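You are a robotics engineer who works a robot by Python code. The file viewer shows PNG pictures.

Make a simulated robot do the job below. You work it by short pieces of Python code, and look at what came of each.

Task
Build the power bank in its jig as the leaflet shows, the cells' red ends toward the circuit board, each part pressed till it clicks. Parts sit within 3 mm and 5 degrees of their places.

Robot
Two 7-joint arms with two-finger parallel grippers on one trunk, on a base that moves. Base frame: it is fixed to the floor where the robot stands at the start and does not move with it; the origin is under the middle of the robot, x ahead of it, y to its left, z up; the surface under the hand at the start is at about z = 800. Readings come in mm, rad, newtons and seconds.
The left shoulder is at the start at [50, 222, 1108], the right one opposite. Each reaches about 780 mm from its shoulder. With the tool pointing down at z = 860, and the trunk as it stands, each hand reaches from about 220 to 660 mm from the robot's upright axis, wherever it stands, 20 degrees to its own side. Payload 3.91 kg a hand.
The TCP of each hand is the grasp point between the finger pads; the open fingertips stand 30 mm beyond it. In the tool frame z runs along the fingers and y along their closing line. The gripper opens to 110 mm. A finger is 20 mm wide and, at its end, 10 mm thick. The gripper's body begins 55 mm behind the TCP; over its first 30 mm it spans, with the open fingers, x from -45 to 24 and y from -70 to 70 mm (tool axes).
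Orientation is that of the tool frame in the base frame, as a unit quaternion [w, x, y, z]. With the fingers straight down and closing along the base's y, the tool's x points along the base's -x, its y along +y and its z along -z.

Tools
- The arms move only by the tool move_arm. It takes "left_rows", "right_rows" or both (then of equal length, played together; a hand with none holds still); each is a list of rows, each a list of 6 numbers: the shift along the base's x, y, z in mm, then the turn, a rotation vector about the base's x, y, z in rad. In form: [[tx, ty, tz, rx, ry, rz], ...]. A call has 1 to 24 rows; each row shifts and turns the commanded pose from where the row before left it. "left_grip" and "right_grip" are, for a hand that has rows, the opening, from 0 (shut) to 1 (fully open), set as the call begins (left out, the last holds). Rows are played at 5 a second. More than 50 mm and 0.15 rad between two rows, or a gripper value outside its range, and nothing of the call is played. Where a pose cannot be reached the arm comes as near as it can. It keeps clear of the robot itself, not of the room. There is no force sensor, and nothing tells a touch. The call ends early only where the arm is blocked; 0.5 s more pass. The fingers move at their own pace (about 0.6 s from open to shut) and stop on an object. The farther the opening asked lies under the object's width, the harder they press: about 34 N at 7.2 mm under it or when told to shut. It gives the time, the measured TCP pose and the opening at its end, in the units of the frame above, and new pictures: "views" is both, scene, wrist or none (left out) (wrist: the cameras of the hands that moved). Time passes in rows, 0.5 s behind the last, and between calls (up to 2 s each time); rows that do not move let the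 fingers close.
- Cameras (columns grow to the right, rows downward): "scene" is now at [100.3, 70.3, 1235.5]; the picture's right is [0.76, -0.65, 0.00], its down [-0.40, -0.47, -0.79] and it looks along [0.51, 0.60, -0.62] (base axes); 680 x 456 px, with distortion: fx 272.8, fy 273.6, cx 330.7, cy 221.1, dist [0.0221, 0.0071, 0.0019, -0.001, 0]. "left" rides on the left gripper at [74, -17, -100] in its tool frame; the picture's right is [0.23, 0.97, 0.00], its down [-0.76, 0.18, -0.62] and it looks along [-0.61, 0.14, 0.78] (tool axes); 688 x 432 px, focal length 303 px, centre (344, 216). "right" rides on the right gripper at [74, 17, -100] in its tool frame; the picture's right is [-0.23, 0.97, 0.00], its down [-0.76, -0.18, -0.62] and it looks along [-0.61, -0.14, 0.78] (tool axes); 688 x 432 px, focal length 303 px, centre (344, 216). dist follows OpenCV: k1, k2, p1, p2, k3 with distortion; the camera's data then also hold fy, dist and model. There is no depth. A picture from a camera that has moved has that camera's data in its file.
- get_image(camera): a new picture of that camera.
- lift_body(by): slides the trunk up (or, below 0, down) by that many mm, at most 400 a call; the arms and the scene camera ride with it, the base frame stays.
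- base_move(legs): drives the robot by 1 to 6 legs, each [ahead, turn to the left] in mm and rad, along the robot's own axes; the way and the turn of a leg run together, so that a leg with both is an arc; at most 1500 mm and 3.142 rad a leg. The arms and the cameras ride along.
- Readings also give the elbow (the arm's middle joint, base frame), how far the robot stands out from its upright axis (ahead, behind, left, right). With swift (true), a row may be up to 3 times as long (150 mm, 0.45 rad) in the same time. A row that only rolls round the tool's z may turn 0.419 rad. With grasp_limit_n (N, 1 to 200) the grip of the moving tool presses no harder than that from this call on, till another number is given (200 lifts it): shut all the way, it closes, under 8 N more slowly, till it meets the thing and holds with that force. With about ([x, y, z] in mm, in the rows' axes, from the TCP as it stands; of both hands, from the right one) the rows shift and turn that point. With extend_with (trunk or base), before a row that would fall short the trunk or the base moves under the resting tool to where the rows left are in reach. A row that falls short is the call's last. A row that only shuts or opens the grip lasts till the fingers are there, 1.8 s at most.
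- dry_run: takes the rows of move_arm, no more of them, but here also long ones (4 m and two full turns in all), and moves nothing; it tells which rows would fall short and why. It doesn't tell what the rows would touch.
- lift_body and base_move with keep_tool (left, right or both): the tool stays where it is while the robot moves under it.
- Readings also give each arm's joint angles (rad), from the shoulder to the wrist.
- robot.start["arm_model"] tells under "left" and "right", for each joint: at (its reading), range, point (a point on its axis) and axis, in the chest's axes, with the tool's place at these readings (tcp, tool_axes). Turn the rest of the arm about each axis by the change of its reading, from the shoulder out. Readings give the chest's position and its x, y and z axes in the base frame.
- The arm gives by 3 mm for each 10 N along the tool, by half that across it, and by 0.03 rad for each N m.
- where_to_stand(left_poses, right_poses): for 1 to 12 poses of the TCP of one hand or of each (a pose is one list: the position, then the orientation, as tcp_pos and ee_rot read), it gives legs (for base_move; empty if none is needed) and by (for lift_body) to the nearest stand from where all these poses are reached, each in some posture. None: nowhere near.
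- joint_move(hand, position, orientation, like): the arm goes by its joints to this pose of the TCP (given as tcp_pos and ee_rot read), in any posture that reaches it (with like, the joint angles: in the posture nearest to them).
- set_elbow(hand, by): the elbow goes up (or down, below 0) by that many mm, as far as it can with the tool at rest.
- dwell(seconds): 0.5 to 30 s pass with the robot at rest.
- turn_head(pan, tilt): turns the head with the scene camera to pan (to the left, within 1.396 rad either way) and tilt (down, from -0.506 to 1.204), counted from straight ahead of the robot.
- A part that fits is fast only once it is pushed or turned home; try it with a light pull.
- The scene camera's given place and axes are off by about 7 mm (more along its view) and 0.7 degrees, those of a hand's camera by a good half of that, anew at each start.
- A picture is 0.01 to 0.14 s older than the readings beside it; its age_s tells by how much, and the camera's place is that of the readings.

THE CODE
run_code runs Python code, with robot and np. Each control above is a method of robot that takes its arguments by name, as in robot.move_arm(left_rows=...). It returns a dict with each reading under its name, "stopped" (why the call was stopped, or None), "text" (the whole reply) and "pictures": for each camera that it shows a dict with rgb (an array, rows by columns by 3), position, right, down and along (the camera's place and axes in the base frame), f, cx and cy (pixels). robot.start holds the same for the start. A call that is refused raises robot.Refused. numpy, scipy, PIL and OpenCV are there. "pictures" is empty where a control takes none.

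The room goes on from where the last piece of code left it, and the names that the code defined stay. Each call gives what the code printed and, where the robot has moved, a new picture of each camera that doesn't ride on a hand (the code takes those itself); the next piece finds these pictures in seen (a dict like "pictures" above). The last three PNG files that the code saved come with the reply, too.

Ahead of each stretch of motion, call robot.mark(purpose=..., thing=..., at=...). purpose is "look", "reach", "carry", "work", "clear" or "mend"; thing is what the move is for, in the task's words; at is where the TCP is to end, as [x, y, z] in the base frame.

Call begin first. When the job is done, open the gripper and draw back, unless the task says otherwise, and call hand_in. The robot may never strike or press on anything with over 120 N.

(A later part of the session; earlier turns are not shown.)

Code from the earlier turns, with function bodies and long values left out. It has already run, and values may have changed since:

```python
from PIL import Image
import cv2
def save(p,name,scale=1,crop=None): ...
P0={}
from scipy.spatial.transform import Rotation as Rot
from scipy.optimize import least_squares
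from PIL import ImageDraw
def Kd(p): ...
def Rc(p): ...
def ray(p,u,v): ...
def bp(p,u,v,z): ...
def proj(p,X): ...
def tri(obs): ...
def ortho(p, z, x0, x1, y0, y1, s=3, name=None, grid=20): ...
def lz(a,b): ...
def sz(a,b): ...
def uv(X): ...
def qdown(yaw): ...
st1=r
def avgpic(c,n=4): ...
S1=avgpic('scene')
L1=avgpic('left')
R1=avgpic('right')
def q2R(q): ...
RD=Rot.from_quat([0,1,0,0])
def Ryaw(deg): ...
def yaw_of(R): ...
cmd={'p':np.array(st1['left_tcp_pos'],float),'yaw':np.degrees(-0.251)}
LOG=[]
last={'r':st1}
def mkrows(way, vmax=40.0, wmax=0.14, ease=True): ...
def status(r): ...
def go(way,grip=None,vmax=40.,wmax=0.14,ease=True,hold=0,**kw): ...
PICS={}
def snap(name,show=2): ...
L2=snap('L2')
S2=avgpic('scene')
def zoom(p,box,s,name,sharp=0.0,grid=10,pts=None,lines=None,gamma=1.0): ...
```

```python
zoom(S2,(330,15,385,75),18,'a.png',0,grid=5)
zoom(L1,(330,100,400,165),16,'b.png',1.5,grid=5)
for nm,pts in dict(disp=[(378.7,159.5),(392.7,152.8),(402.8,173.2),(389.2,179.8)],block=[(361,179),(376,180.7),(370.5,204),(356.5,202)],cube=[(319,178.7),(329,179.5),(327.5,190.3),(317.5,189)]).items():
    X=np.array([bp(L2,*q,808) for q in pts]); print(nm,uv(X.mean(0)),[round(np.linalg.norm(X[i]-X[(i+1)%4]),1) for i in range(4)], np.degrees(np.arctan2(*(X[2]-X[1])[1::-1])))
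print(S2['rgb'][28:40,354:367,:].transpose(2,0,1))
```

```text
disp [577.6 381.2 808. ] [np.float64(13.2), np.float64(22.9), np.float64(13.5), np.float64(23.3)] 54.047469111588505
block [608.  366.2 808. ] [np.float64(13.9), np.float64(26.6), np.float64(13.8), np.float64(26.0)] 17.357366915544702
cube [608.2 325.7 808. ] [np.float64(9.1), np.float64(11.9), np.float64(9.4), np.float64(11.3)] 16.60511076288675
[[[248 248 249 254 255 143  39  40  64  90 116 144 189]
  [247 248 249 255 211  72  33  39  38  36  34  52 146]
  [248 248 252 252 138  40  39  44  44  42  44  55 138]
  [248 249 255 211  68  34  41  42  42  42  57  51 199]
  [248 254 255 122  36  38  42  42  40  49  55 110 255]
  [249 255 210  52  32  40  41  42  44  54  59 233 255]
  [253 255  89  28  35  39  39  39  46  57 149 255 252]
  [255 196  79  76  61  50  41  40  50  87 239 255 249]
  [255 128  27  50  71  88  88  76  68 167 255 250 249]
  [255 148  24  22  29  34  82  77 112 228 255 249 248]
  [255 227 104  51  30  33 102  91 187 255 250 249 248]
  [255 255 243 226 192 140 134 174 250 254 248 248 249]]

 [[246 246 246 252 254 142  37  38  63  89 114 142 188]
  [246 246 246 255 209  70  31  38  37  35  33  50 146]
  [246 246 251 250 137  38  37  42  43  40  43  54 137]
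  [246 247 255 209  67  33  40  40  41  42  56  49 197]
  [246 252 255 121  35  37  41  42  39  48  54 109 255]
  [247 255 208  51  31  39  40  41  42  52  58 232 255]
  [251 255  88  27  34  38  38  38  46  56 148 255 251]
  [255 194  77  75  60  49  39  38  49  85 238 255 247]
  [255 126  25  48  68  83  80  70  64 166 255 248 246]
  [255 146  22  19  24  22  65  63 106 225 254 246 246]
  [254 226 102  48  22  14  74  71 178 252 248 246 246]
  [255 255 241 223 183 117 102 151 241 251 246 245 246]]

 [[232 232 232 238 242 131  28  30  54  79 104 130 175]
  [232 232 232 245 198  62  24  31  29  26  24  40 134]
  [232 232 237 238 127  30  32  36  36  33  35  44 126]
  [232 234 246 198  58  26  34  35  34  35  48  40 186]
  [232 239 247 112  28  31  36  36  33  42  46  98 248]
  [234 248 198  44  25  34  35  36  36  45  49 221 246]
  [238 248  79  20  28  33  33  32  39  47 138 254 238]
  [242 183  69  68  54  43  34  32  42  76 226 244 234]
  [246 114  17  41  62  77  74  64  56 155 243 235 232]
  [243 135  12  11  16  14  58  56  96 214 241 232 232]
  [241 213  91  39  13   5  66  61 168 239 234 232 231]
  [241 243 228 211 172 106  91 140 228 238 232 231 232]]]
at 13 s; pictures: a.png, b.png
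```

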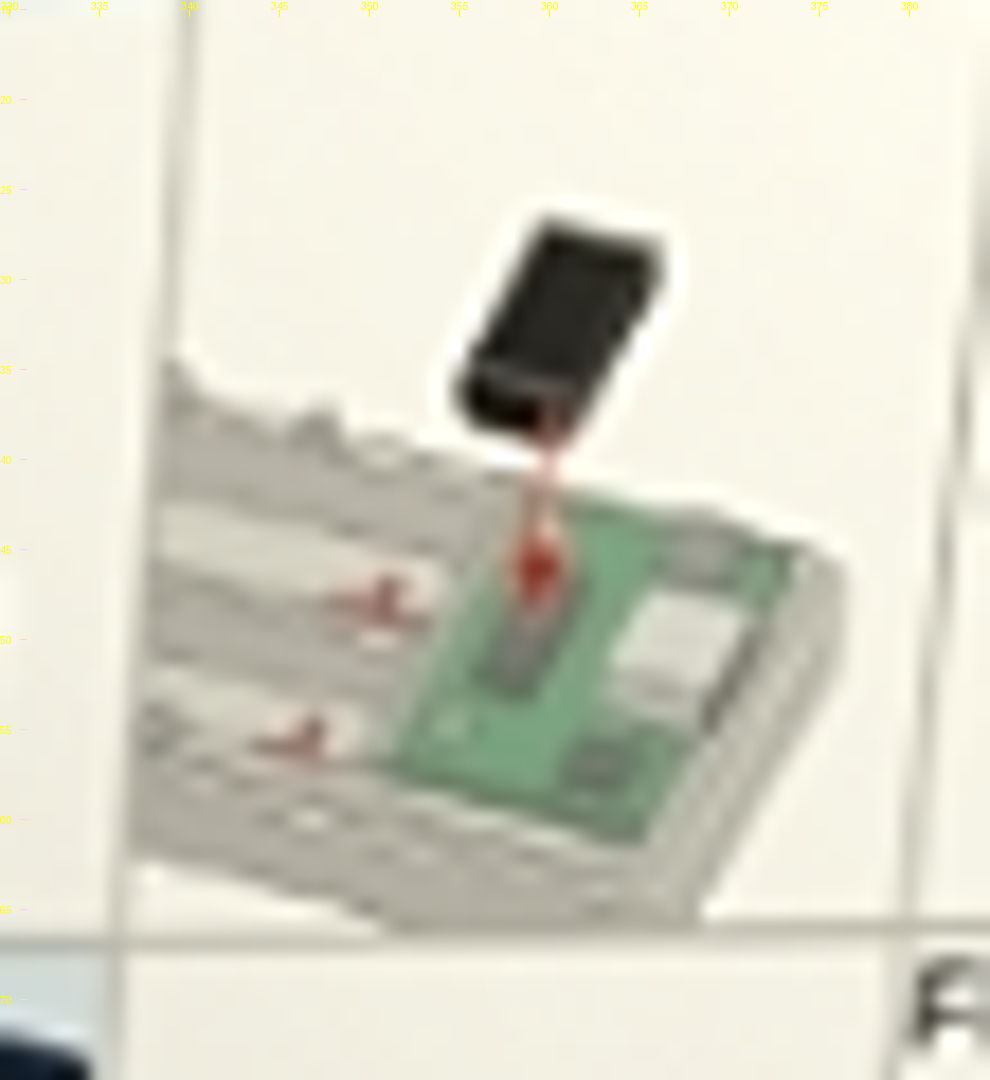

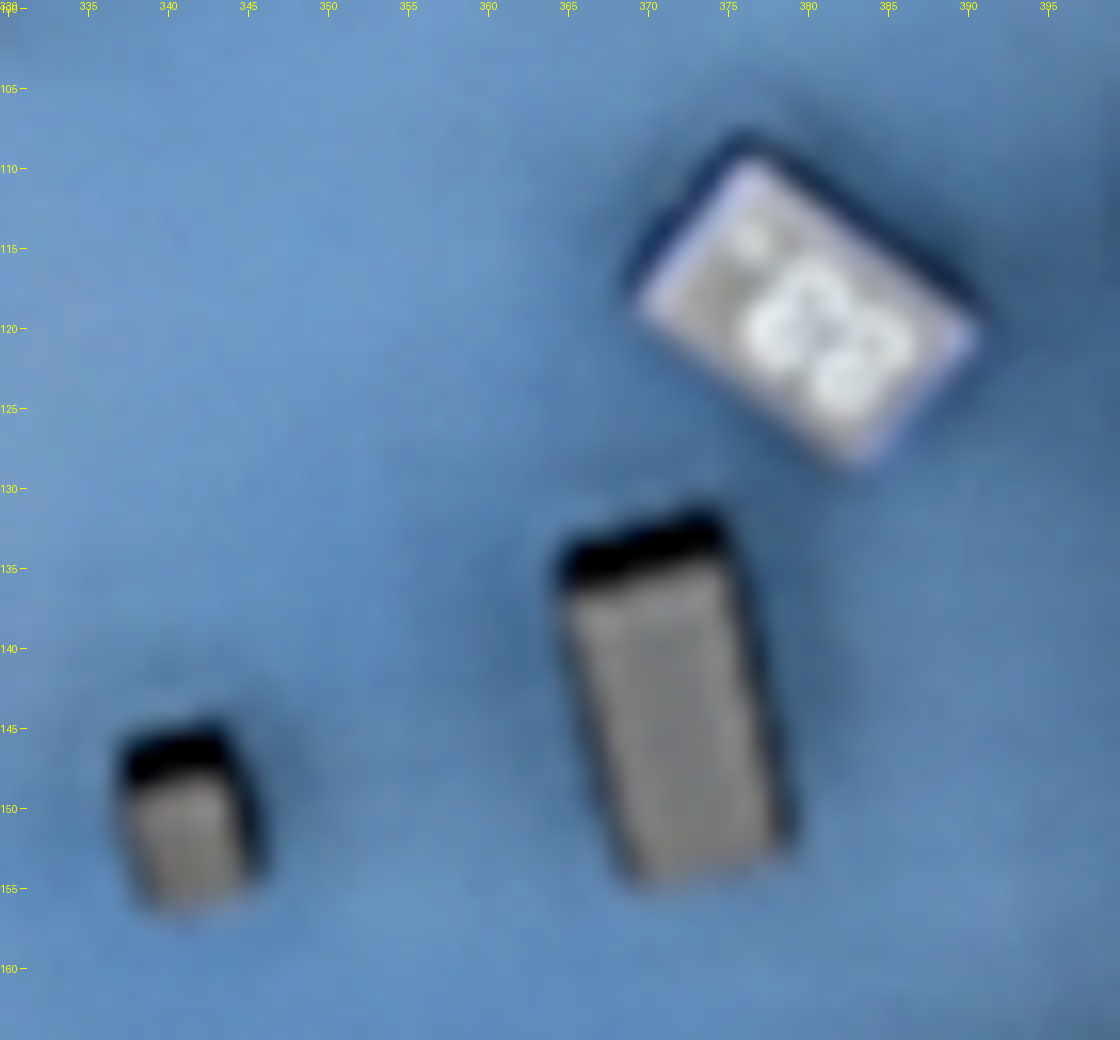

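```python
go([([490,392,872],30)])
L3=snap('L3')
zoom(L3,(240,90,380,200),10,'a.png',1.5,grid=5)
zoom(L3,(400,20,600,200),7,'b.png',1.5,gamma=1.6)
```

```text
t 14.3 cmd [490. 392. 872.] 30.0 | tcp [489.8 393.5 871.4] err [-0.2  1.5 -0.6] roterr deg [ 0.03 -0.11 -0.09] grip 110.1 stopped None
   q [-0.846, 2.377, 0.422, 1.958, 1.908, -0.878, 1.543] elbow [357.8, 573.7, 1238.0] chest z 1108.5
at 14 s; pictures: scene, L3.png, a.png, b.png
```

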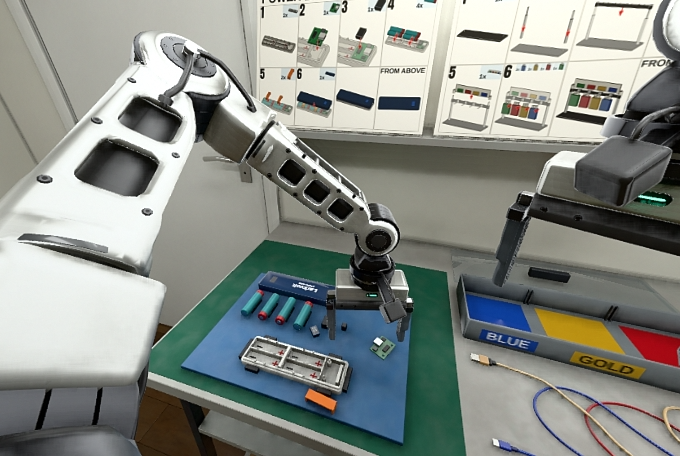

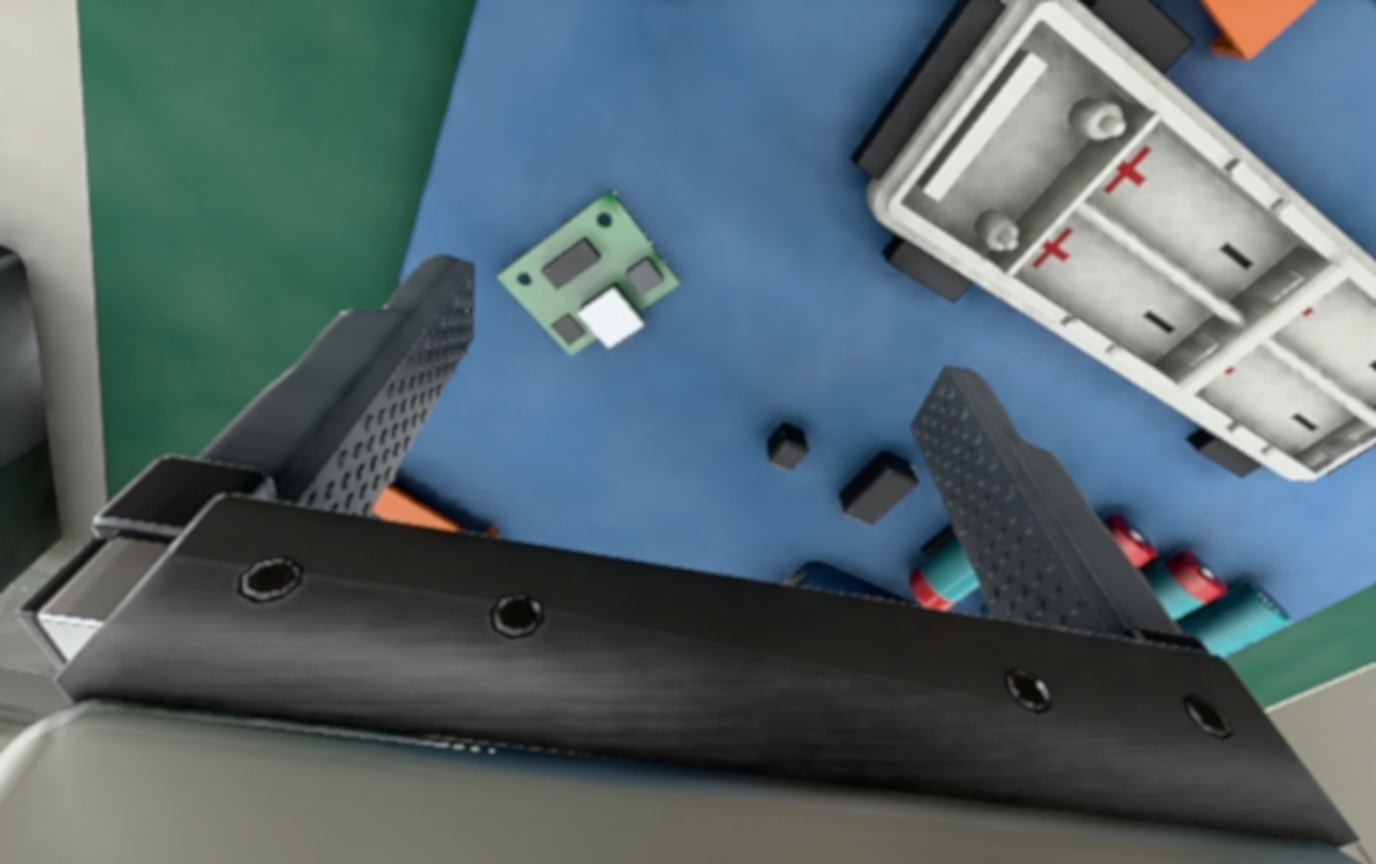

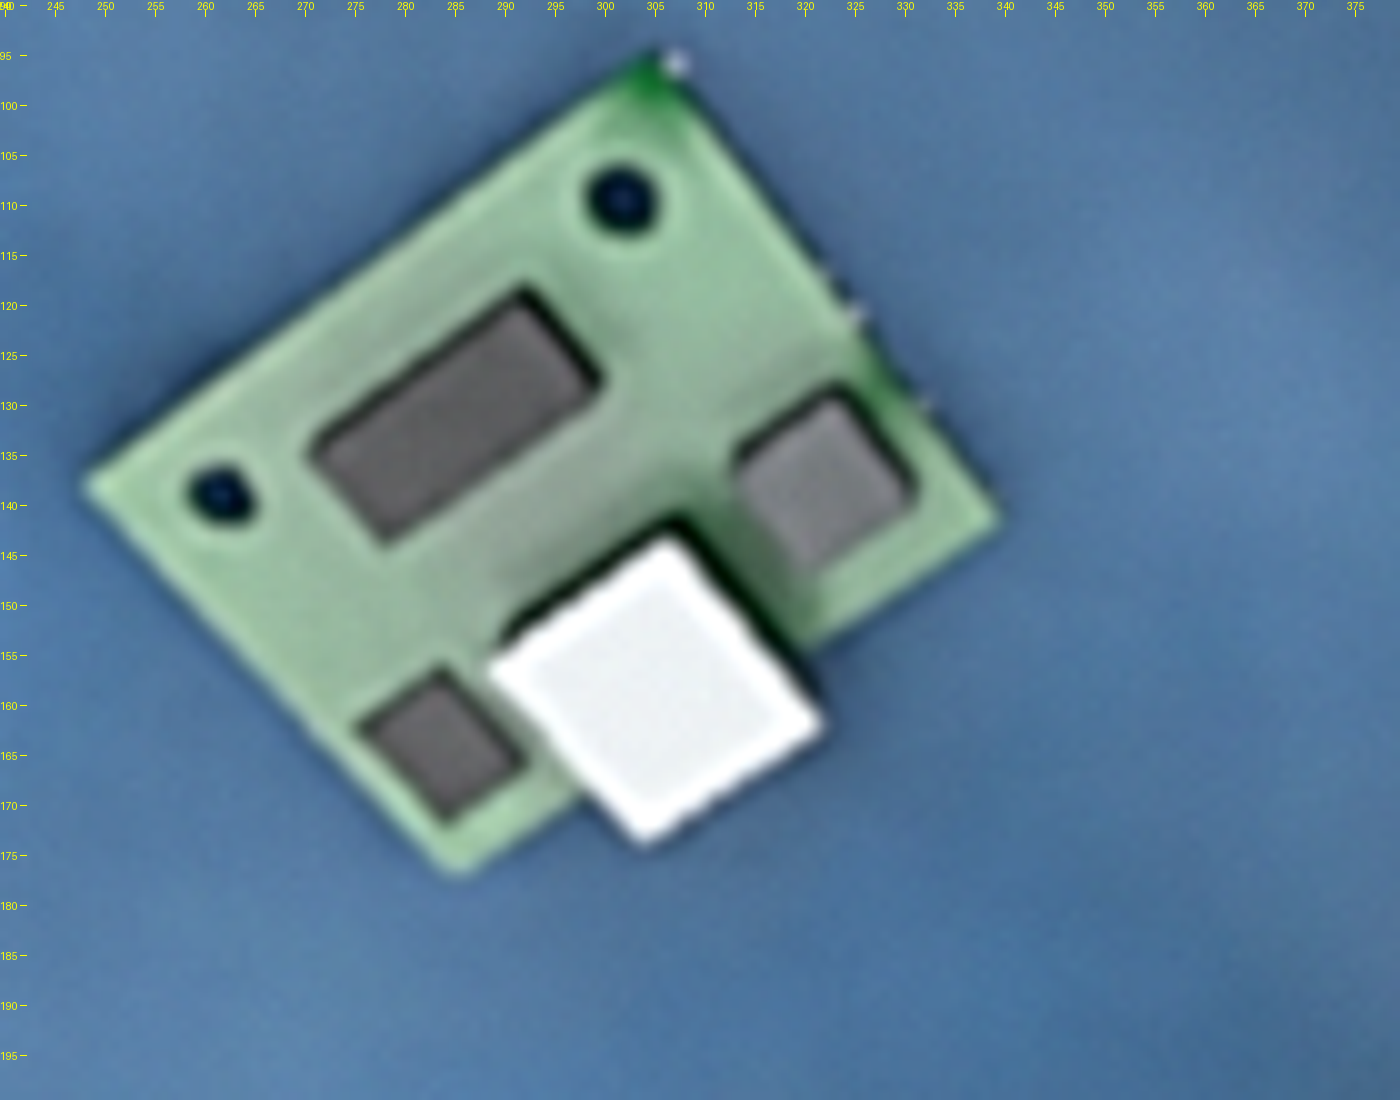

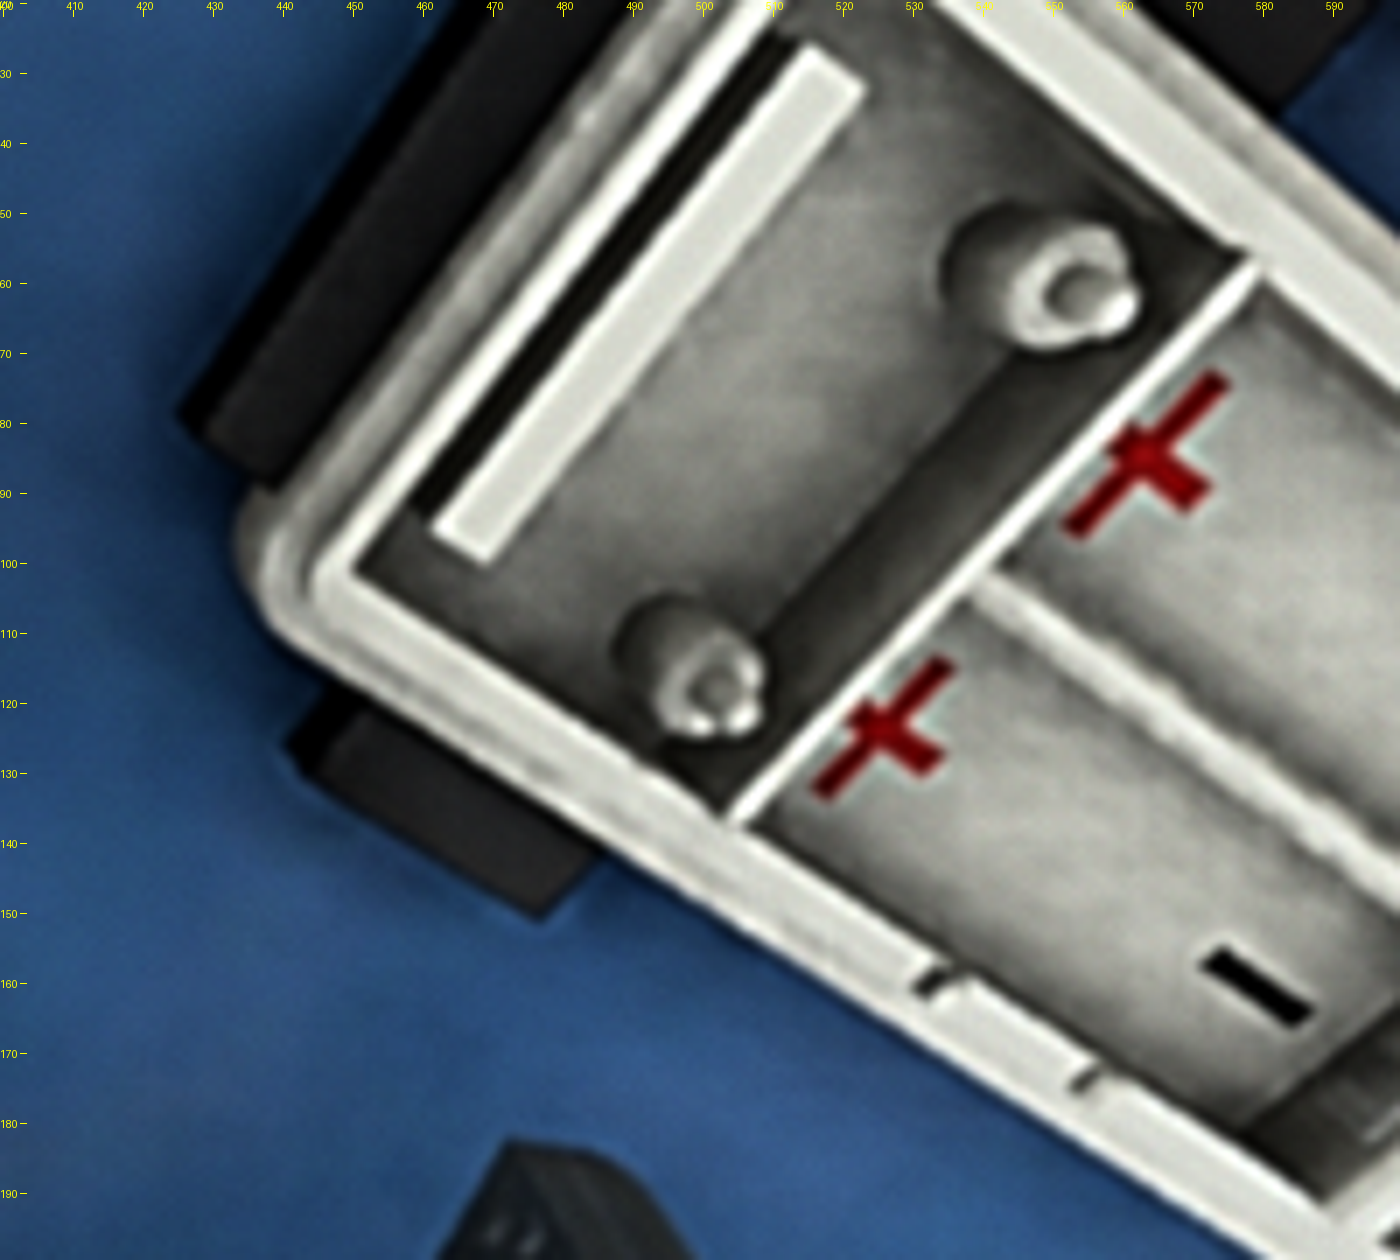

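```python
# nominal camera in tool frame
Cn_t=np.array([74.,-17,-100])
Rn=RD.as_matrix()
Cn_R=np.array([Rn.T@P0['left'][k] for k in ('right','down','along')])
u_,s_,vt=np.linalg.svd(Cn_R);Cn_R=u_@vt
print(Cn_R)
a=-Cn_t/np.linalg.norm(Cn_t); print(a)
for k,p in PICS.items():
    Rt=Rc(p).T@Cn_R; t=np.array(p['position'])-Rt@Cn_t
    print(k,'tool from cam',t.round(2),np.degrees((Rot.from_matrix(Rt)*Ryaw(p['cmd'][1]).inv()).as_rotvec()).round(2),'reading',p['r']['left_tcp_pos'],'cmd',p['cmd'])
toolcam={'position':Cn_t,'right':Cn_R[0],'down':Cn_R[1],'along':Cn_R[2],'f':302.7,'cx':343.5,'cy':215.5}
def fingerlines(cam,w):
    Ls=[]
    for s in(-1,1):
        y=s*w/2;y2=s*(w/2+10)
        Ls.append(proj(cam,[[10,y,-40],[10,y,30],[-10,y,30],[-10,y,-40]]))
        Ls.append(proj(cam,[[10,y,30],[10,y2,30],[10,y2,10]]))
    return Ls
fl=fingerlines(toolcam,110.1)
zoom(L3,(140,110,260,260),7,'a.png',1.5,lines=fl,gamma=0.7)
zoom(L3,(440,165,560,315),7,'b.png',1.5,lines=fl,gamma=0.7)
zoom(L3,(490,0,688,250),5,'c.png',1.5,gamma=1.5)
```

```text
[[ 0.2265949   0.97398823  0.00129789]
 [-0.76123404  0.17792936 -0.62358952]
 [-0.60759978  0.14031421  0.78175087]]
[-0.58936553  0.13539478  0.79643991]
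L1 tool from cam [ 418.35  462.74 1060.13] [ 0.09 -0.03  0.15] reading [418.3, 461.1, 1058.7] cmd (array([ 418.3,  461.1, 1058.7]), np.float64(-14.381240657783662))
L2 tool from cam [441.32 442.16 944.59] [0.05 0.29 0.04] reading [440.7, 442.5, 944.8] cmd (array([440., 442., 945.]), 12.0)
L3 tool from cam [488.53 392.95 872.33] [ 0.1   0.06 -0.04] reading [489.8, 393.5, 871.4] cmd (array([490., 392., 872.]), 30.0)
at 14 s; pictures: a.png, b.png, c.png
```

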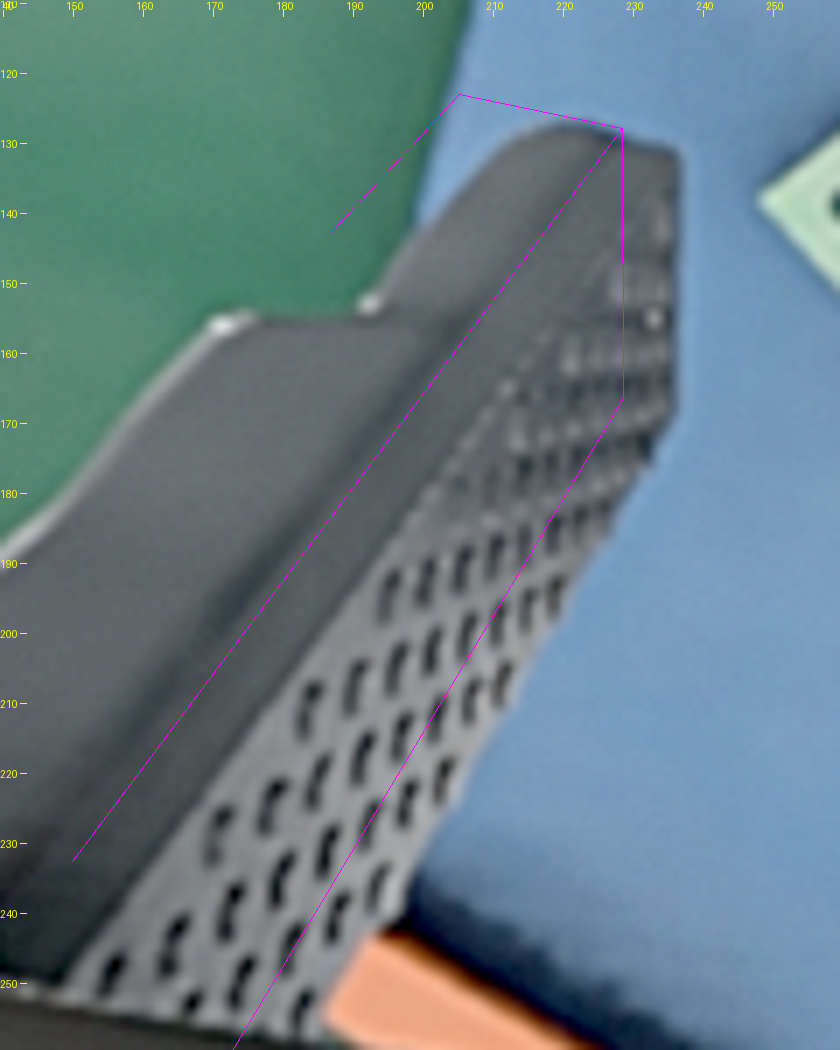

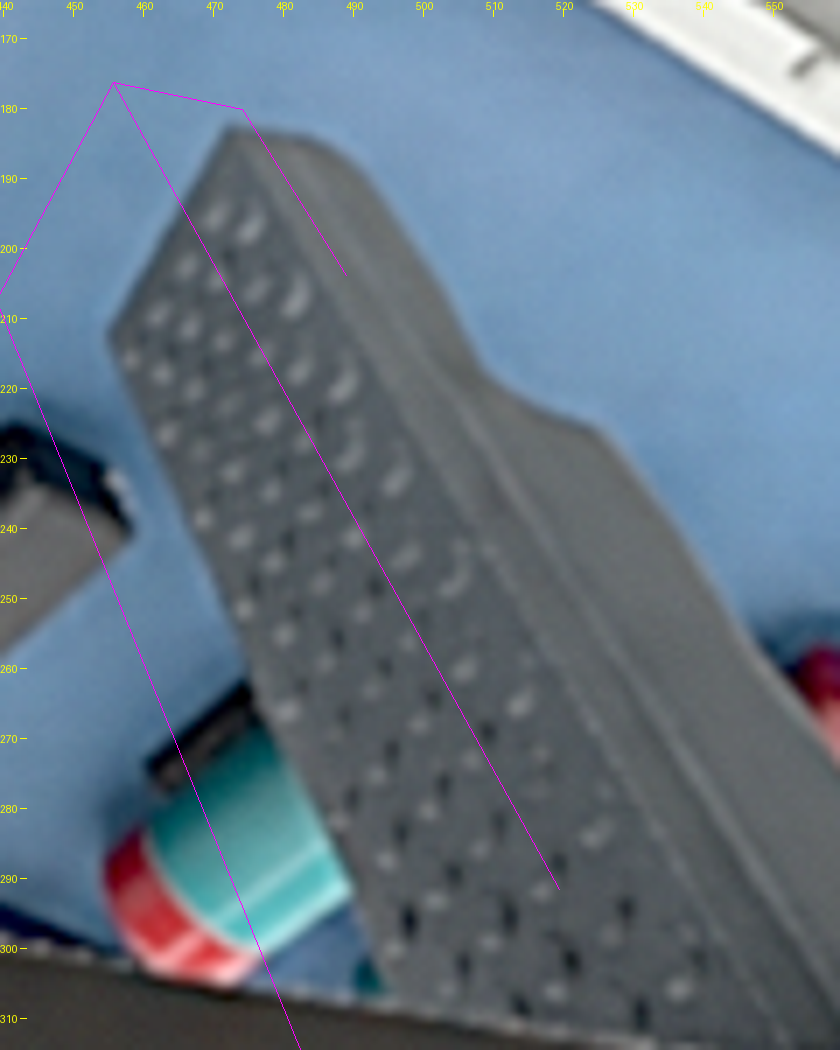

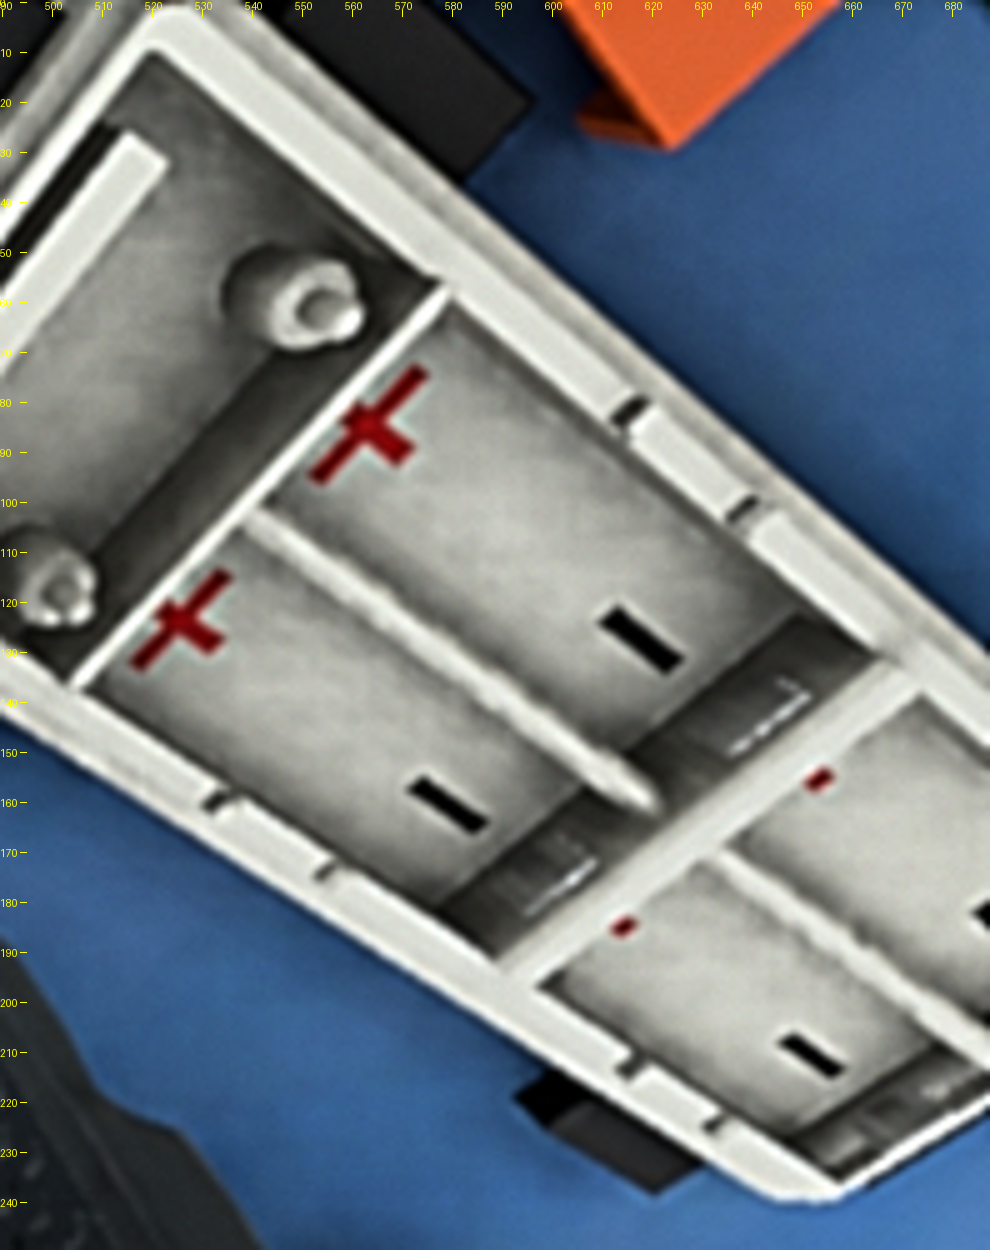

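```python
def blob(p,u,v,kind,rad=12):
    a=p['rgb'].astype(float); x0,y0=int(round(u)),int(round(v))
    for it in range(2):
        ys,xs=np.mgrid[max(0,y0-rad):min(a.shape[0],y0+rad+1),max(0,x0-rad):min(a.shape[1],x0+rad+1)]
        w=a[ys,xs]
        if kind=='red': m=w[...,0]-(w[...,1]+w[...,2])/2
        elif kind=='dark': m=-w.mean(2)
        elif kind=='hole': m=-w[...,1]
        m=m-np.median(m); t=0.35*m.max()
        from scipy import ndimage as ni
        lab,n=ni.label(m>t); 
        cs=ni.center_of_mass(m>t,lab,range(1,n+1))
        k=np.argmin([np.hypot(c[1]+xs.min()-u,c[0]+ys.min()-v) for c in cs])+1
        ww=(m-t)*(lab==k)
        u,v=(ww*xs).sum()/ww.sum(),(ww*ys).sum()/ww.sum(); x0,y0=int(round(u)),int(round(v))
    return (round(u,2),round(v,2))
OBS={}
OBS['L1']=dict(A=(286.4,50.2),B=(300.6,92.1),l1=(289.9,54.1),l2=(294.9,52.9),l3=(301.2,87.8),l4=(305.6,86.2),post1=(314.1,48.8),post2=(323.1,79.2),
  p1=blob(L1,334,45,'red'),p2=blob(L1,340,68.5,'red'),p3=blob(L1,406,23.5,'red'),p4=blob(L1,409,49,'red'),
  m1=blob(L1,377.5,32.5,'dark',8),m2=blob(L1,381.7,57,'dark',8),m3=blob(L1,453,9.5,'dark',8),m4=blob(L1,454,36,'dark',8),
  h1=blob(L1,267.2,137.8,'hole',3),h2=blob(L1,266.6,158.9,'hole',3),b1=(263.1,132.1),b2=(262.1,162.1),b3=(286.9,166.9),b4=(289.8,137.1),
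  u1=(277.4,148.1),u2=(276.9,157.8),u3=(289.1,159.9),u4=(290.2,149.5),
  d1=(369,118.3),d2=(376.3,109),d3=(390.7,120),d4=(383,129.2),k1=(365,136.8),k2=(375,134.6),k3=(378.3,152.7),k4=(368.8,155.2))
OBS['L2']=dict(A=(314.9,14.3),B=(307.1,84.0),l1=(318,24.3),l2=(326.1,25.4),l3=(311.4,78.6),l4=(319.5,80.1),post1=(356.5,36.0),post2=(347.1,83.4),pin1=(356.8,37),pin2=(347.1,86.4),
  p1=blob(L2,383.4,45.7,'red'),p2=blob(L2,374.8,80.5,'red'),p3=blob(L2,483.5,68.8,'red'),p4=blob(L2,469.2,101,'red'),
  m1=blob(L2,445,60,'dark'),m2=blob(L2,433,93.5,'dark'),m3=blob(L2,541,82,'dark',10),m4=blob(L2,523.5,112.6,'dark',10),
  C=(535.4,132),D=(570.5,74.1),dv1=(370,27.3),dv2=(355.8,94.8),h1=blob(L2,227,121,'hole',4),
  d1=(378.7,159.5),d2=(392.7,152.8),d3=(402.8,173.2),d4=(389.2,179.8),k1=(361,179),k2=(376,180.7),k3=(370.5,204),k4=(356.5,202))
OBS['L3']=dict(A=(520.5,9.3),B=(449.8,100.9),l1=(515.2,25.5),l2=(523.5,32.4),l3=(460.9,94.9),l4=(468.8,100.2),post1=(552.4,60.6),post2=(500.6,117.4),pin1=(559.2,63.5),pin2=(505.2,121.6),
  p1=(562.8,84.5),p2=(525.5,123.4),m1=blob(L3,617.7,127.5,'dark'),m2=blob(L3,579,160.5,'dark'),m4=blob(L3,651.8,210.7,'dark',9),C=(657.5,236.1),dv1=(578.8,57.5),dv2=(504,136.3),
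  h1=blob(L3,301.7,109.5,'hole',6),h2=blob(L3,261.7,139,'hole',6),b1=(305,95.0),b2=(247.5,138.2),b3=(285.2,177.5),b4=(339.8,141.3),
  u1=(306.3,143),u2=(288,156.5),u3=(303.8,174.3),u4=(322,161.7))
FING=[((10,-55,30),(236.3,131)),((-10,-55,30),(236.2,168.5)),((10,55,30),(471.8,182.3)),((-10,55,30),(454.5,212))]
FLINE=[((10,-55),(148,250)),((-10,-55),(199,235.5)),((-10,55),(496.5,307)),((10,55),(540,301))][:3]
def prior_pose(p):
    Rt=Rc(p).T@Cn_R; t=np.array(p['position'])-Rt@Cn_t
    u_,s_,vt=np.linalg.svd(Rt); R1_=Rot.from_matrix(u_@vt)
    R2_=q2R(p['r']['left_ee_rot'])
    return (t+np.array(p['r']['left_tcp_pos']))/2, Rot.concatenate([R1_,R2_]).mean()
def mkcam(t,R,he):
    Rm=R.as_matrix(); CR=Cn_R@Rot.from_rotvec(he[3:6]).as_matrix().T
    W=CR@Rm.T
    return {'position':t+Rm@(Cn_t+he[:3]),'right':W[0],'down':W[1],'along':W[2],'f':302.7+(he[6] if len(he)>6 else 0),'cx':343.5,'cy':215.5}
I3=Rot.identity()
def BA(views,verbose=True,sp=0.5,sr=0.0015):
    global HE,PT,POSE
    names=sorted({n for v in views for n in OBS[v] if sum(n in OBS[w] for w in views)>=2})
    pr={v:prior_pose(PICS[v]) for v in views}
    X0=[tri([(mkcam(*pr[v],HE),*OBS[v][n]) for v in views if n in OBS[v]])[0] for n in names]
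    x0=np.r_[HE,np.zeros(6*len(views)),np.ravel(X0)]
    idx={v:[i for i,n in enumerate(names) if n in OBS[v]] for v in views}
    ob={v:np.array([OBS[v][names[i]] for i in idx[v]]) for v in views}
    sg={v:np.array([0.15 if names[i][0] in 'pmh' and len(names[i])==2 else 0.35 for i in idx[v]])[:,None] for v in views}
    def unpack(x):
        he=x[:7];d=x[7:7+6*len(views)].reshape(-1,6);X=x[7+6*len(views):].reshape(-1,3)
        return he,d,X,{v:(pr[v][0]+d[i,:3],Rot.from_rotvec(d[i,3:])*pr[v][1]) for i,v in enumerate(views)}
    def res(x):
        he,d,X,po=unpack(x)
        r=[he[:3]/4,he[3:6]/0.008,he[6:]/3,(d[:,:3]/sp).ravel(),(d[:,3:]/sr).ravel()]
        tc=mkcam(np.zeros(3),I3,he)
        r.append(((proj(tc,[f[0] for f in FING])-np.array([f[1] for f in FING]))/0.6).ravel())
        for (xy,q) in FLINE:
            a,b=proj(tc,[[*xy,30],[*xy,-30]]); n=np.array([-(b-a)[1],(b-a)[0]]);n/=np.linalg.norm(n); r.append([(np.array(q)-a)@n/0.7])
        for v in views: r.append(((proj(mkcam(*po[v],he),X[idx[v]])-ob[v])/sg[v]).ravel())
        return np.concatenate(r)
    s=least_squares(res,x0,loss='soft_l1',f_scale=2,x_scale='jac')
    he,d,X,po=unpack(s.x); HE=he.copy(); PT=dict(zip(names,X)); POSE.update(po)
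    cov=np.linalg.inv(s.jac.T@s.jac); sd=np.sqrt(np.diag(cov))
    if verbose:
        print('HE',he[:3].round(2),np.degrees(he[3:6]).round(2),he[6].round(2),'sd',sd[:3].round(2),np.degrees(sd[3:6]).round(2),sd[6].round(2))
        tc=mkcam(np.zeros(3),I3,he); print('finger res',(proj(tc,[f[0] for f in FING])-np.array([f[1] for f in FING])).round(1).tolist())
        for i,v in enumerate(views):
            e=proj(mkcam(*po[v],he),X[idx[v]])-ob[v]
            print(v,'d',d[i,:3].round(2),np.degrees(d[i,3:]).round(2),'rms',np.sqrt((e**2).mean()).round(2),'worst',names[idx[v][np.abs(e).max(1).argmax()]],np.abs(e).max().round(2),'tcp-cmd',(po[v][0]-PICS[v]['cmd'][0]).round(2))
    return names
HE=np.zeros(7);POSE={}
names=BA(['L1','L2','L3'])
for n in names: print(n,PT[n].round(1),uv(PT[n]))
```

```text
HE [-3.6  -3.16  5.53] [0.71 0.43 0.29] -0.27 sd [0.54 0.53 0.93] [0.16 0.18 0.22] 1.88
finger res [[0.4, -0.7], [0.1, 1.6], [0.5, -1.7], [-0.8, 1.0]]
L1 d [-0.   -0.15 -0.23] [-0.01  0.03  0.02] rms 0.2 worst l1 0.72 tcp-cmd [0.03 0.66 0.49]
L2 d [-0.42  0.45  0.1 ] [ 0.01  0.01 -0.04] rms 0.19 worst l2 0.58 tcp-cmd [ 0.59  0.78 -0.2 ]
L3 d [ 0.42 -0.27  0.12] [ 0.   -0.02  0.01] rms 0.12 worst l2 0.49 tcp-cmd [-0.42  0.95 -0.01]
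A [398.7 397.6 819.3] [479.5 295.2 819.3]
B [438.9 407.4 818.3] [520.9 295.5 818.3]
C [398.2 576.1 818.9] [520.1 469.1 818.9]
b1 [487.  356.1 808.6] [555.8 234.5 808.6]
b2 [526.9 347.1 808.8] [592.6 216.6 808.8]
b3 [534.3 377.7 807. ] [606.8 244.7 807. ]
b4 [494.5 386.6 805.8] [570.2 262.5 805.8]
d1 [470.6 481.7 813.5] [568.8 360.5 813.5]
d2 [461.  489.7 811.8] [561.3 370.5 811.8]
d3 [473.2 506.5 813.4] [577.  384.1 813.4]
d4 [482.3 498.  816.7] [584.  373.7 816.7]
dv1 [390.8 430.9 821.6] [479.4 329.5 821.6]
dv2 [430.6 440.8 820.9] [520.5 329.9 820.9]
h1 [494.5 359.6 807.3] [563.9 236.2 807.3]
h2 [522.9 353.4 807.1] [590.1 223.7 807.1]
k1 [494.2 477.5 811.4] [590.8 351.  811.4]
k2 [489.7 489.4 813.5] [589.1 363.6 813.5]
k3 [509.  493.6 821.3] [608.9 363.3 821.3]
k4 [514.1 482.5 818.2] [611.3 351.3 818.2]
l1 [402.8 401.2 819.2] [484.3 297.8 819.2]
l2 [401.5 406.1 818.8] [484.2 302.9 818.8]
l3 [433.9 408.7 819.2] [516.3 297.9 819.2]
l4 [432.7 413.9 818.4] [516.3 303.2 818.4]
m1 [386.5 488.8 809.3] [488.6 386.7 809.3]
m2 [408.4 494.  809.3] [511.  386.8 809.3]
m3 [369.7 558.4 810.1] [488.2 458.4 810.1]
m4 [391.5 564.  809.5] [510.7 458.8 809.5]
p1 [397.  445.3 809.4] [488.8 342.  809.4]
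p2 [418.7 450.6 809.3] [511.2 342.2 809.3]
p3 [380.  515.  810.7] [488.3 413.7 810.7]
p4 [401.8 520.2 810.6] [510.7 413.9 810.6]
pin1 [398.4 425.5 824.6] [485.6 322.4 824.6]
pin2 [426.8 432.2 824.4] [514.8 322.4 824.4]
post1 [398.3 425.5 819.1] [485.5 322.4 819.1]
post2 [426.7 432.3 818.4] [514.7 322.6 818.4]
u1 [504.4 371.5 814.7] [576.3 245.5 814.7]
u2 [517.2 369.  815.3] [588.2 240.1 815.3]
u3 [521.7 383.1 812.5] [595.9 252.8 812.5]
u4 [508.8 386.  811. ] [583.9 258.6 811. ]
at 14 s; pictures: none, as the robot has not moved
```

```python
def cam(v): 
    c=mkcam(*POSE[v],HE); c['rgb']=PICS[v]['rgb']; return c
def refit(p,X,uvs,st=6.,sr=0.012):
    def mk(x):
        W=Rc(p)@Rot.from_rotvec(x[3:]).as_matrix().T
        c=dict(p); c.update(position=np.array(p['position'])+x[:3],right=W[0],down=W[1],along=W[2]); return c
    s=least_squares(lambda x:np.r_[((proj(mk(x),X)-uvs)/0.3).ravel(),x[:3]/st,x[3:]/sr],np.zeros(6))
    print('refit',s.x[:3].round(1),np.degrees(s.x[3:]).round(2),'res',(proj(mk(s.x),X)-uvs).round(1).tolist())
    return mk(s.x)
c3=cam('L3')
ks=['b1','b2','b3','b4','h1','h2']
X=np.array([bp(c3,*OBS['L3'][k],807.2) for k in ks]); print(X.round(1))
R1c=refit(R1,X,np.array([(508,32.6),(506.1,70.8),(533.3,64.1),(537.8,24.5),(512.6,37),(510.9,64.5)]))
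for n,a,b in [('u1',(306.3,143),(527.4,42)),('u2',(288,156.5),(527.3,54.6)),('u3',(303.8,174.3),(540.4,51.4)),('u4',(322,161.7),(541.1,38.5)),
   ('i1',(323,129),(527.4,29.9)),('i2',(312.8,136.5),(527.3,37.6)),('i3',(320.3,146.7),(534.3,35.8)),('i4',(330.5,139.5),(534.6,28.3)),
   ('e1',(291.5,119.2),(513.3,44.3)),('e2',(270,135.2),(512.8,59.1)),('e3',(278,144.5),(518.5,57.8)),('e4',(299.3,128.5),(519.5,42.6))]:
    Xx,e=tri([(c3,*a),(R1c,*b)]); print(n,Xx.round(1),e)
zoom(R1,(500,15,550,80),16,'a.png',0,grid=5)
```

```text
[[487.5 356.2 807.2]
 [527.8 347.2 807.2]
 [534.1 377.7 807.2]
 [494.  386.2 807.2]
 [494.5 359.6 807.2]
 [522.8 353.4 807.2]]
refit [-1.4  2.1  5.3] [0.15 0.43 0.41] res [[0.5, -0.1], [-0.2, 0.4], [0.1, -0.4], [-0.1, -0.2], [-0.0, 0.3], [-0.3, 0.1]]
u1 [505.2 371.9 812.4] [array([ 0.11, -0.28]), array([0.07, 0.08])]
u2 [517.1 368.9 815.6] [array([-0.01,  0.05]), array([-0.03, -0.05])]
u3 [520.2 382.4 815.7] [array([-0.02,  0.4 ]), array([-0.2 , -0.14])]
u4 [507.7 385.3 813.7] [array([-0.05,  0.21]), array([-0.1 , -0.11])]
i1 [493.2 373.7 811.6] [array([ 0.23, -0.35]), array([0.06, 0.16])]
i2 [500.3 372.3 812.2] [array([-0.15,  0.3 ]), array([-0.09, -0.17])]
i3 [501.2 378.6 814.2] [array([-0.14,  0.31]), array([-0.11, -0.17])]
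i4 [494.2 379.9 813.8] [array([ 0.07, -0.12]), array([0.01, 0.03])]
e1 [501.3 358.5 809.6] [array([ 0.06, -0.11]), array([0.01, 0.02])]
e2 [516.2 355.2 810.8] [array([-0.12,  0.39]), array([-0.14, -0.18])]
e3 [518.2 361.6 809.8] [array([-0.1 ,  0.37]), array([-0.14, -0.16])]
e4 [502.1 364.4 810.9] [array([-0.04,  0.09]), array([-0.04, -0.07])]
at 14 s; pictures: a.png
```

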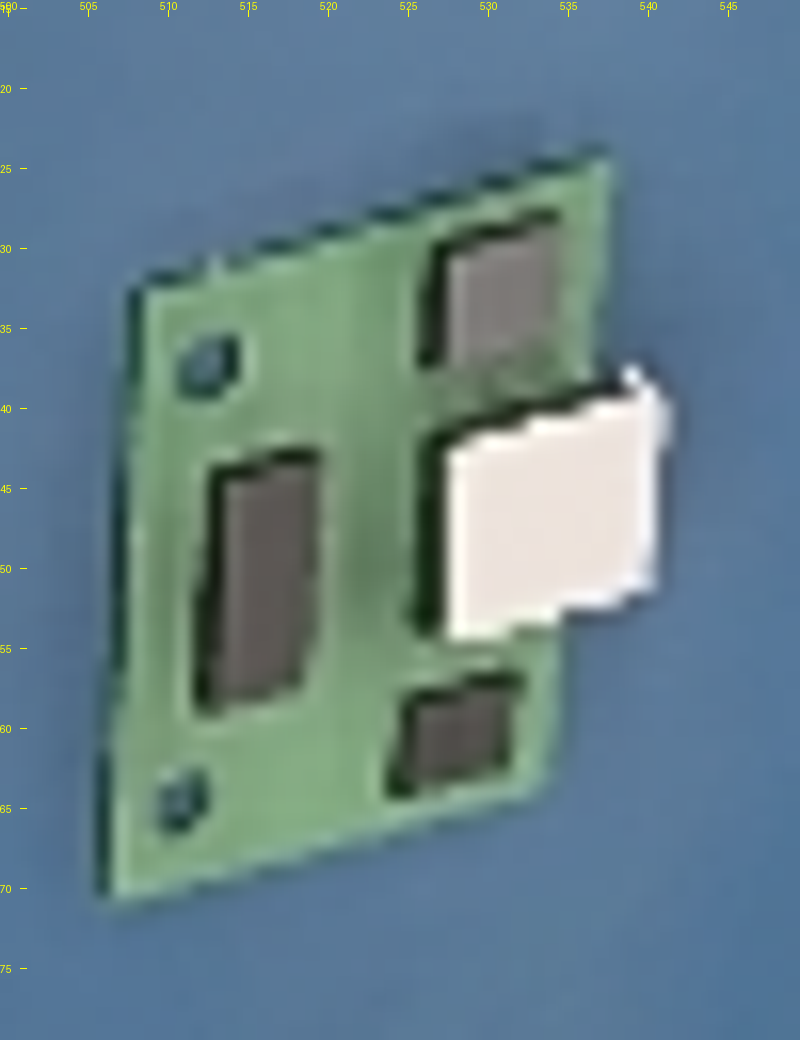

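```python
usb=np.mean([bp(c3,*OBS['L3'][k],814.3) for k in ['u1','u2','u3','u4']],0); print(usb)
sdir=np.array([np.cos(np.radians(-12.4)),np.sin(np.radians(-12.4)),0])
g=usb+1.5*sdir
robot.mark(purpose="reach", thing="circuit board", at=[g[0],g[1],841])
go([([g[0],g[1],856],-12.4)],grip=28)
L4=snap('L4')
zoom(L4,(270,100,420,250),8,'a.png',1.5,grid=5)
```

```text
[512.59183448 377.09237138 814.3       ]
t 15.9 cmd [514.1 376.8 856. ] -12.4 | tcp [514.8 378.4 856.5] err [0.7 1.6 0.5] roterr deg [ 0.13  0.1  -0.  ] grip 27.9 stopped None
   q [-1.004, 2.393, 0.56, 1.831, 1.887, -0.925, 0.796] elbow [377.8, 562.9, 1213.0] chest z 1108.5
at 16 s; pictures: scene, L4.png, a.png
```

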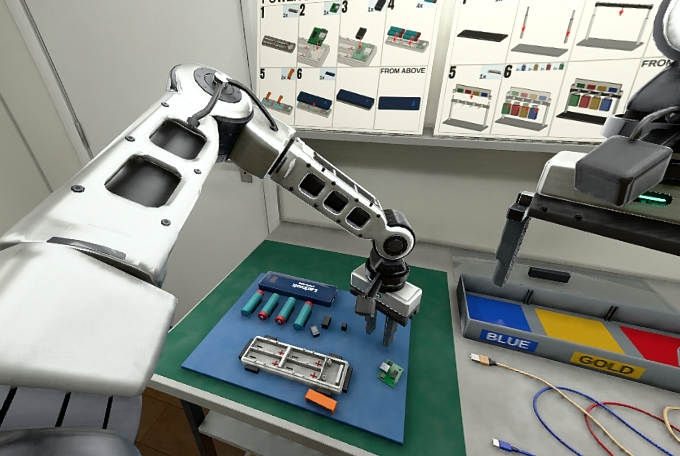

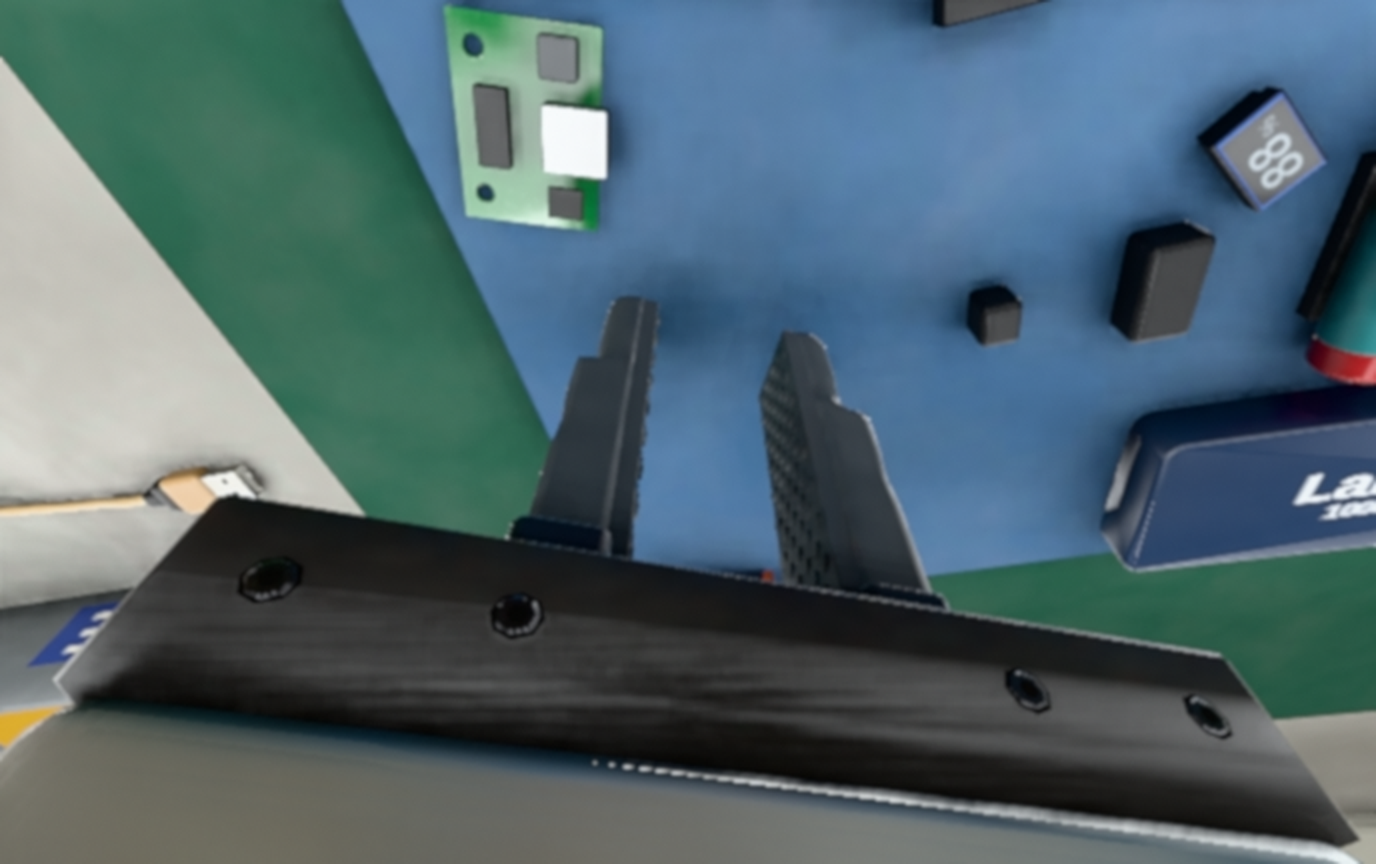

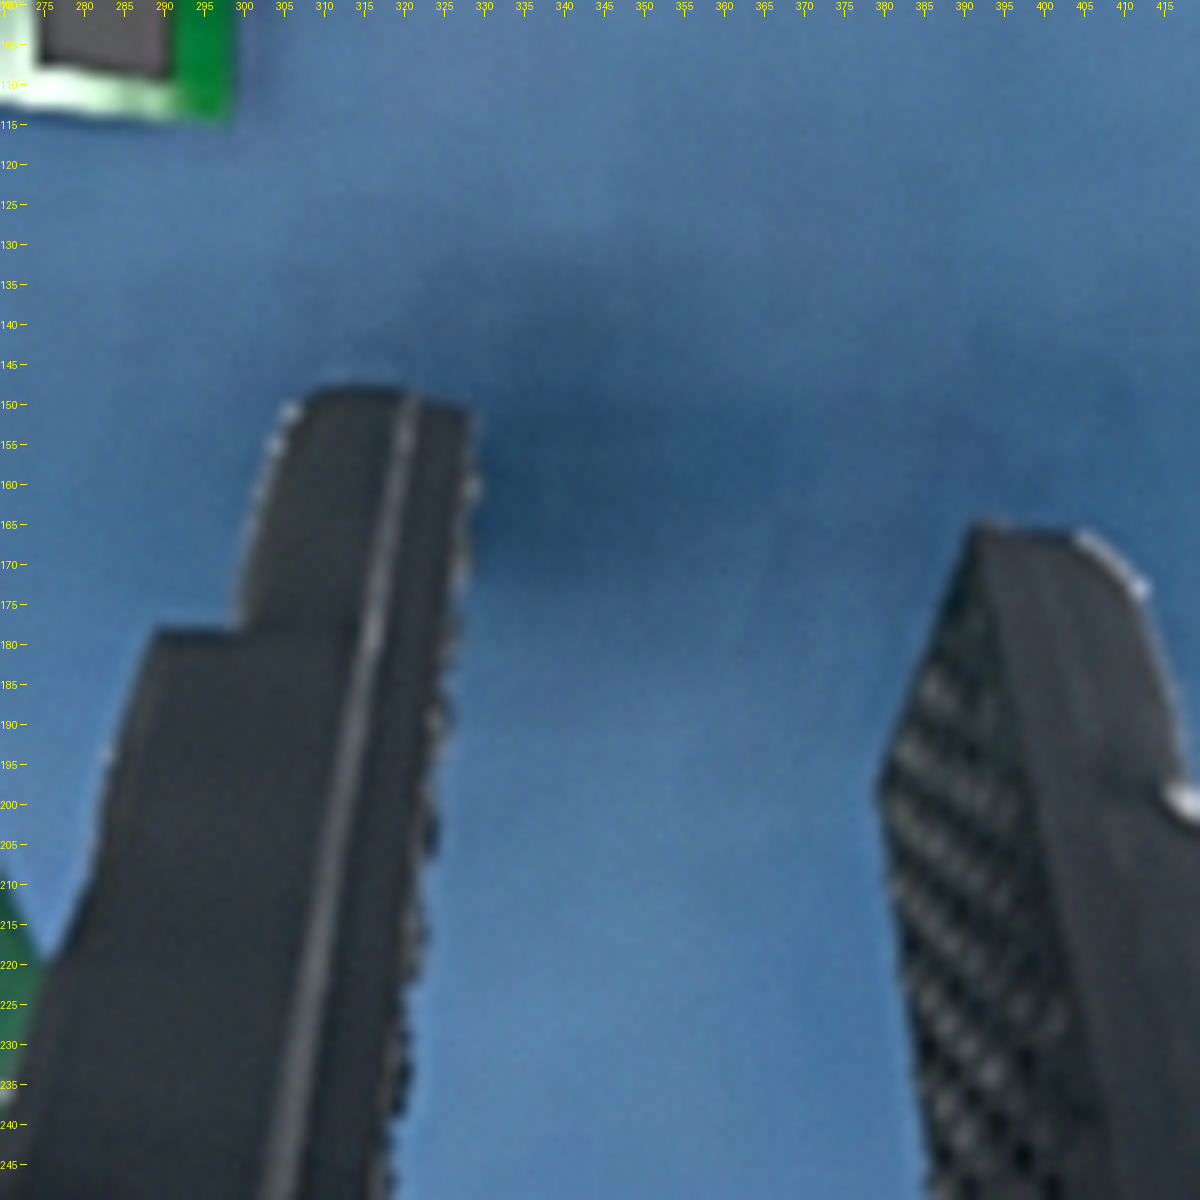

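```python
S4=avgpic('scene')
a=zoom(S2,(220,255,430,425),4,None,grid=0);b=zoom(S4,(220,255,430,425),4,None,grid=0)
im=Image.new('RGB',(a.width*2,a.height));im.paste(a,(0,0));im.paste(b,(a.width,0));im.save('a.png')
L4b=avgpic('left'); print(np.abs(L4b['rgb'].astype(float)-L4['rgb'])[0:120,220:310].mean())
zoom(L4,(210,0,320,125),10,'b.png',1.5,grid=5)
zoom(L4,(470,30,688,200),7,'c.png',1.5,grid=5)
```

```text
0.6566666666666666
at 16 s; pictures: a.png, b.png, c.png
```

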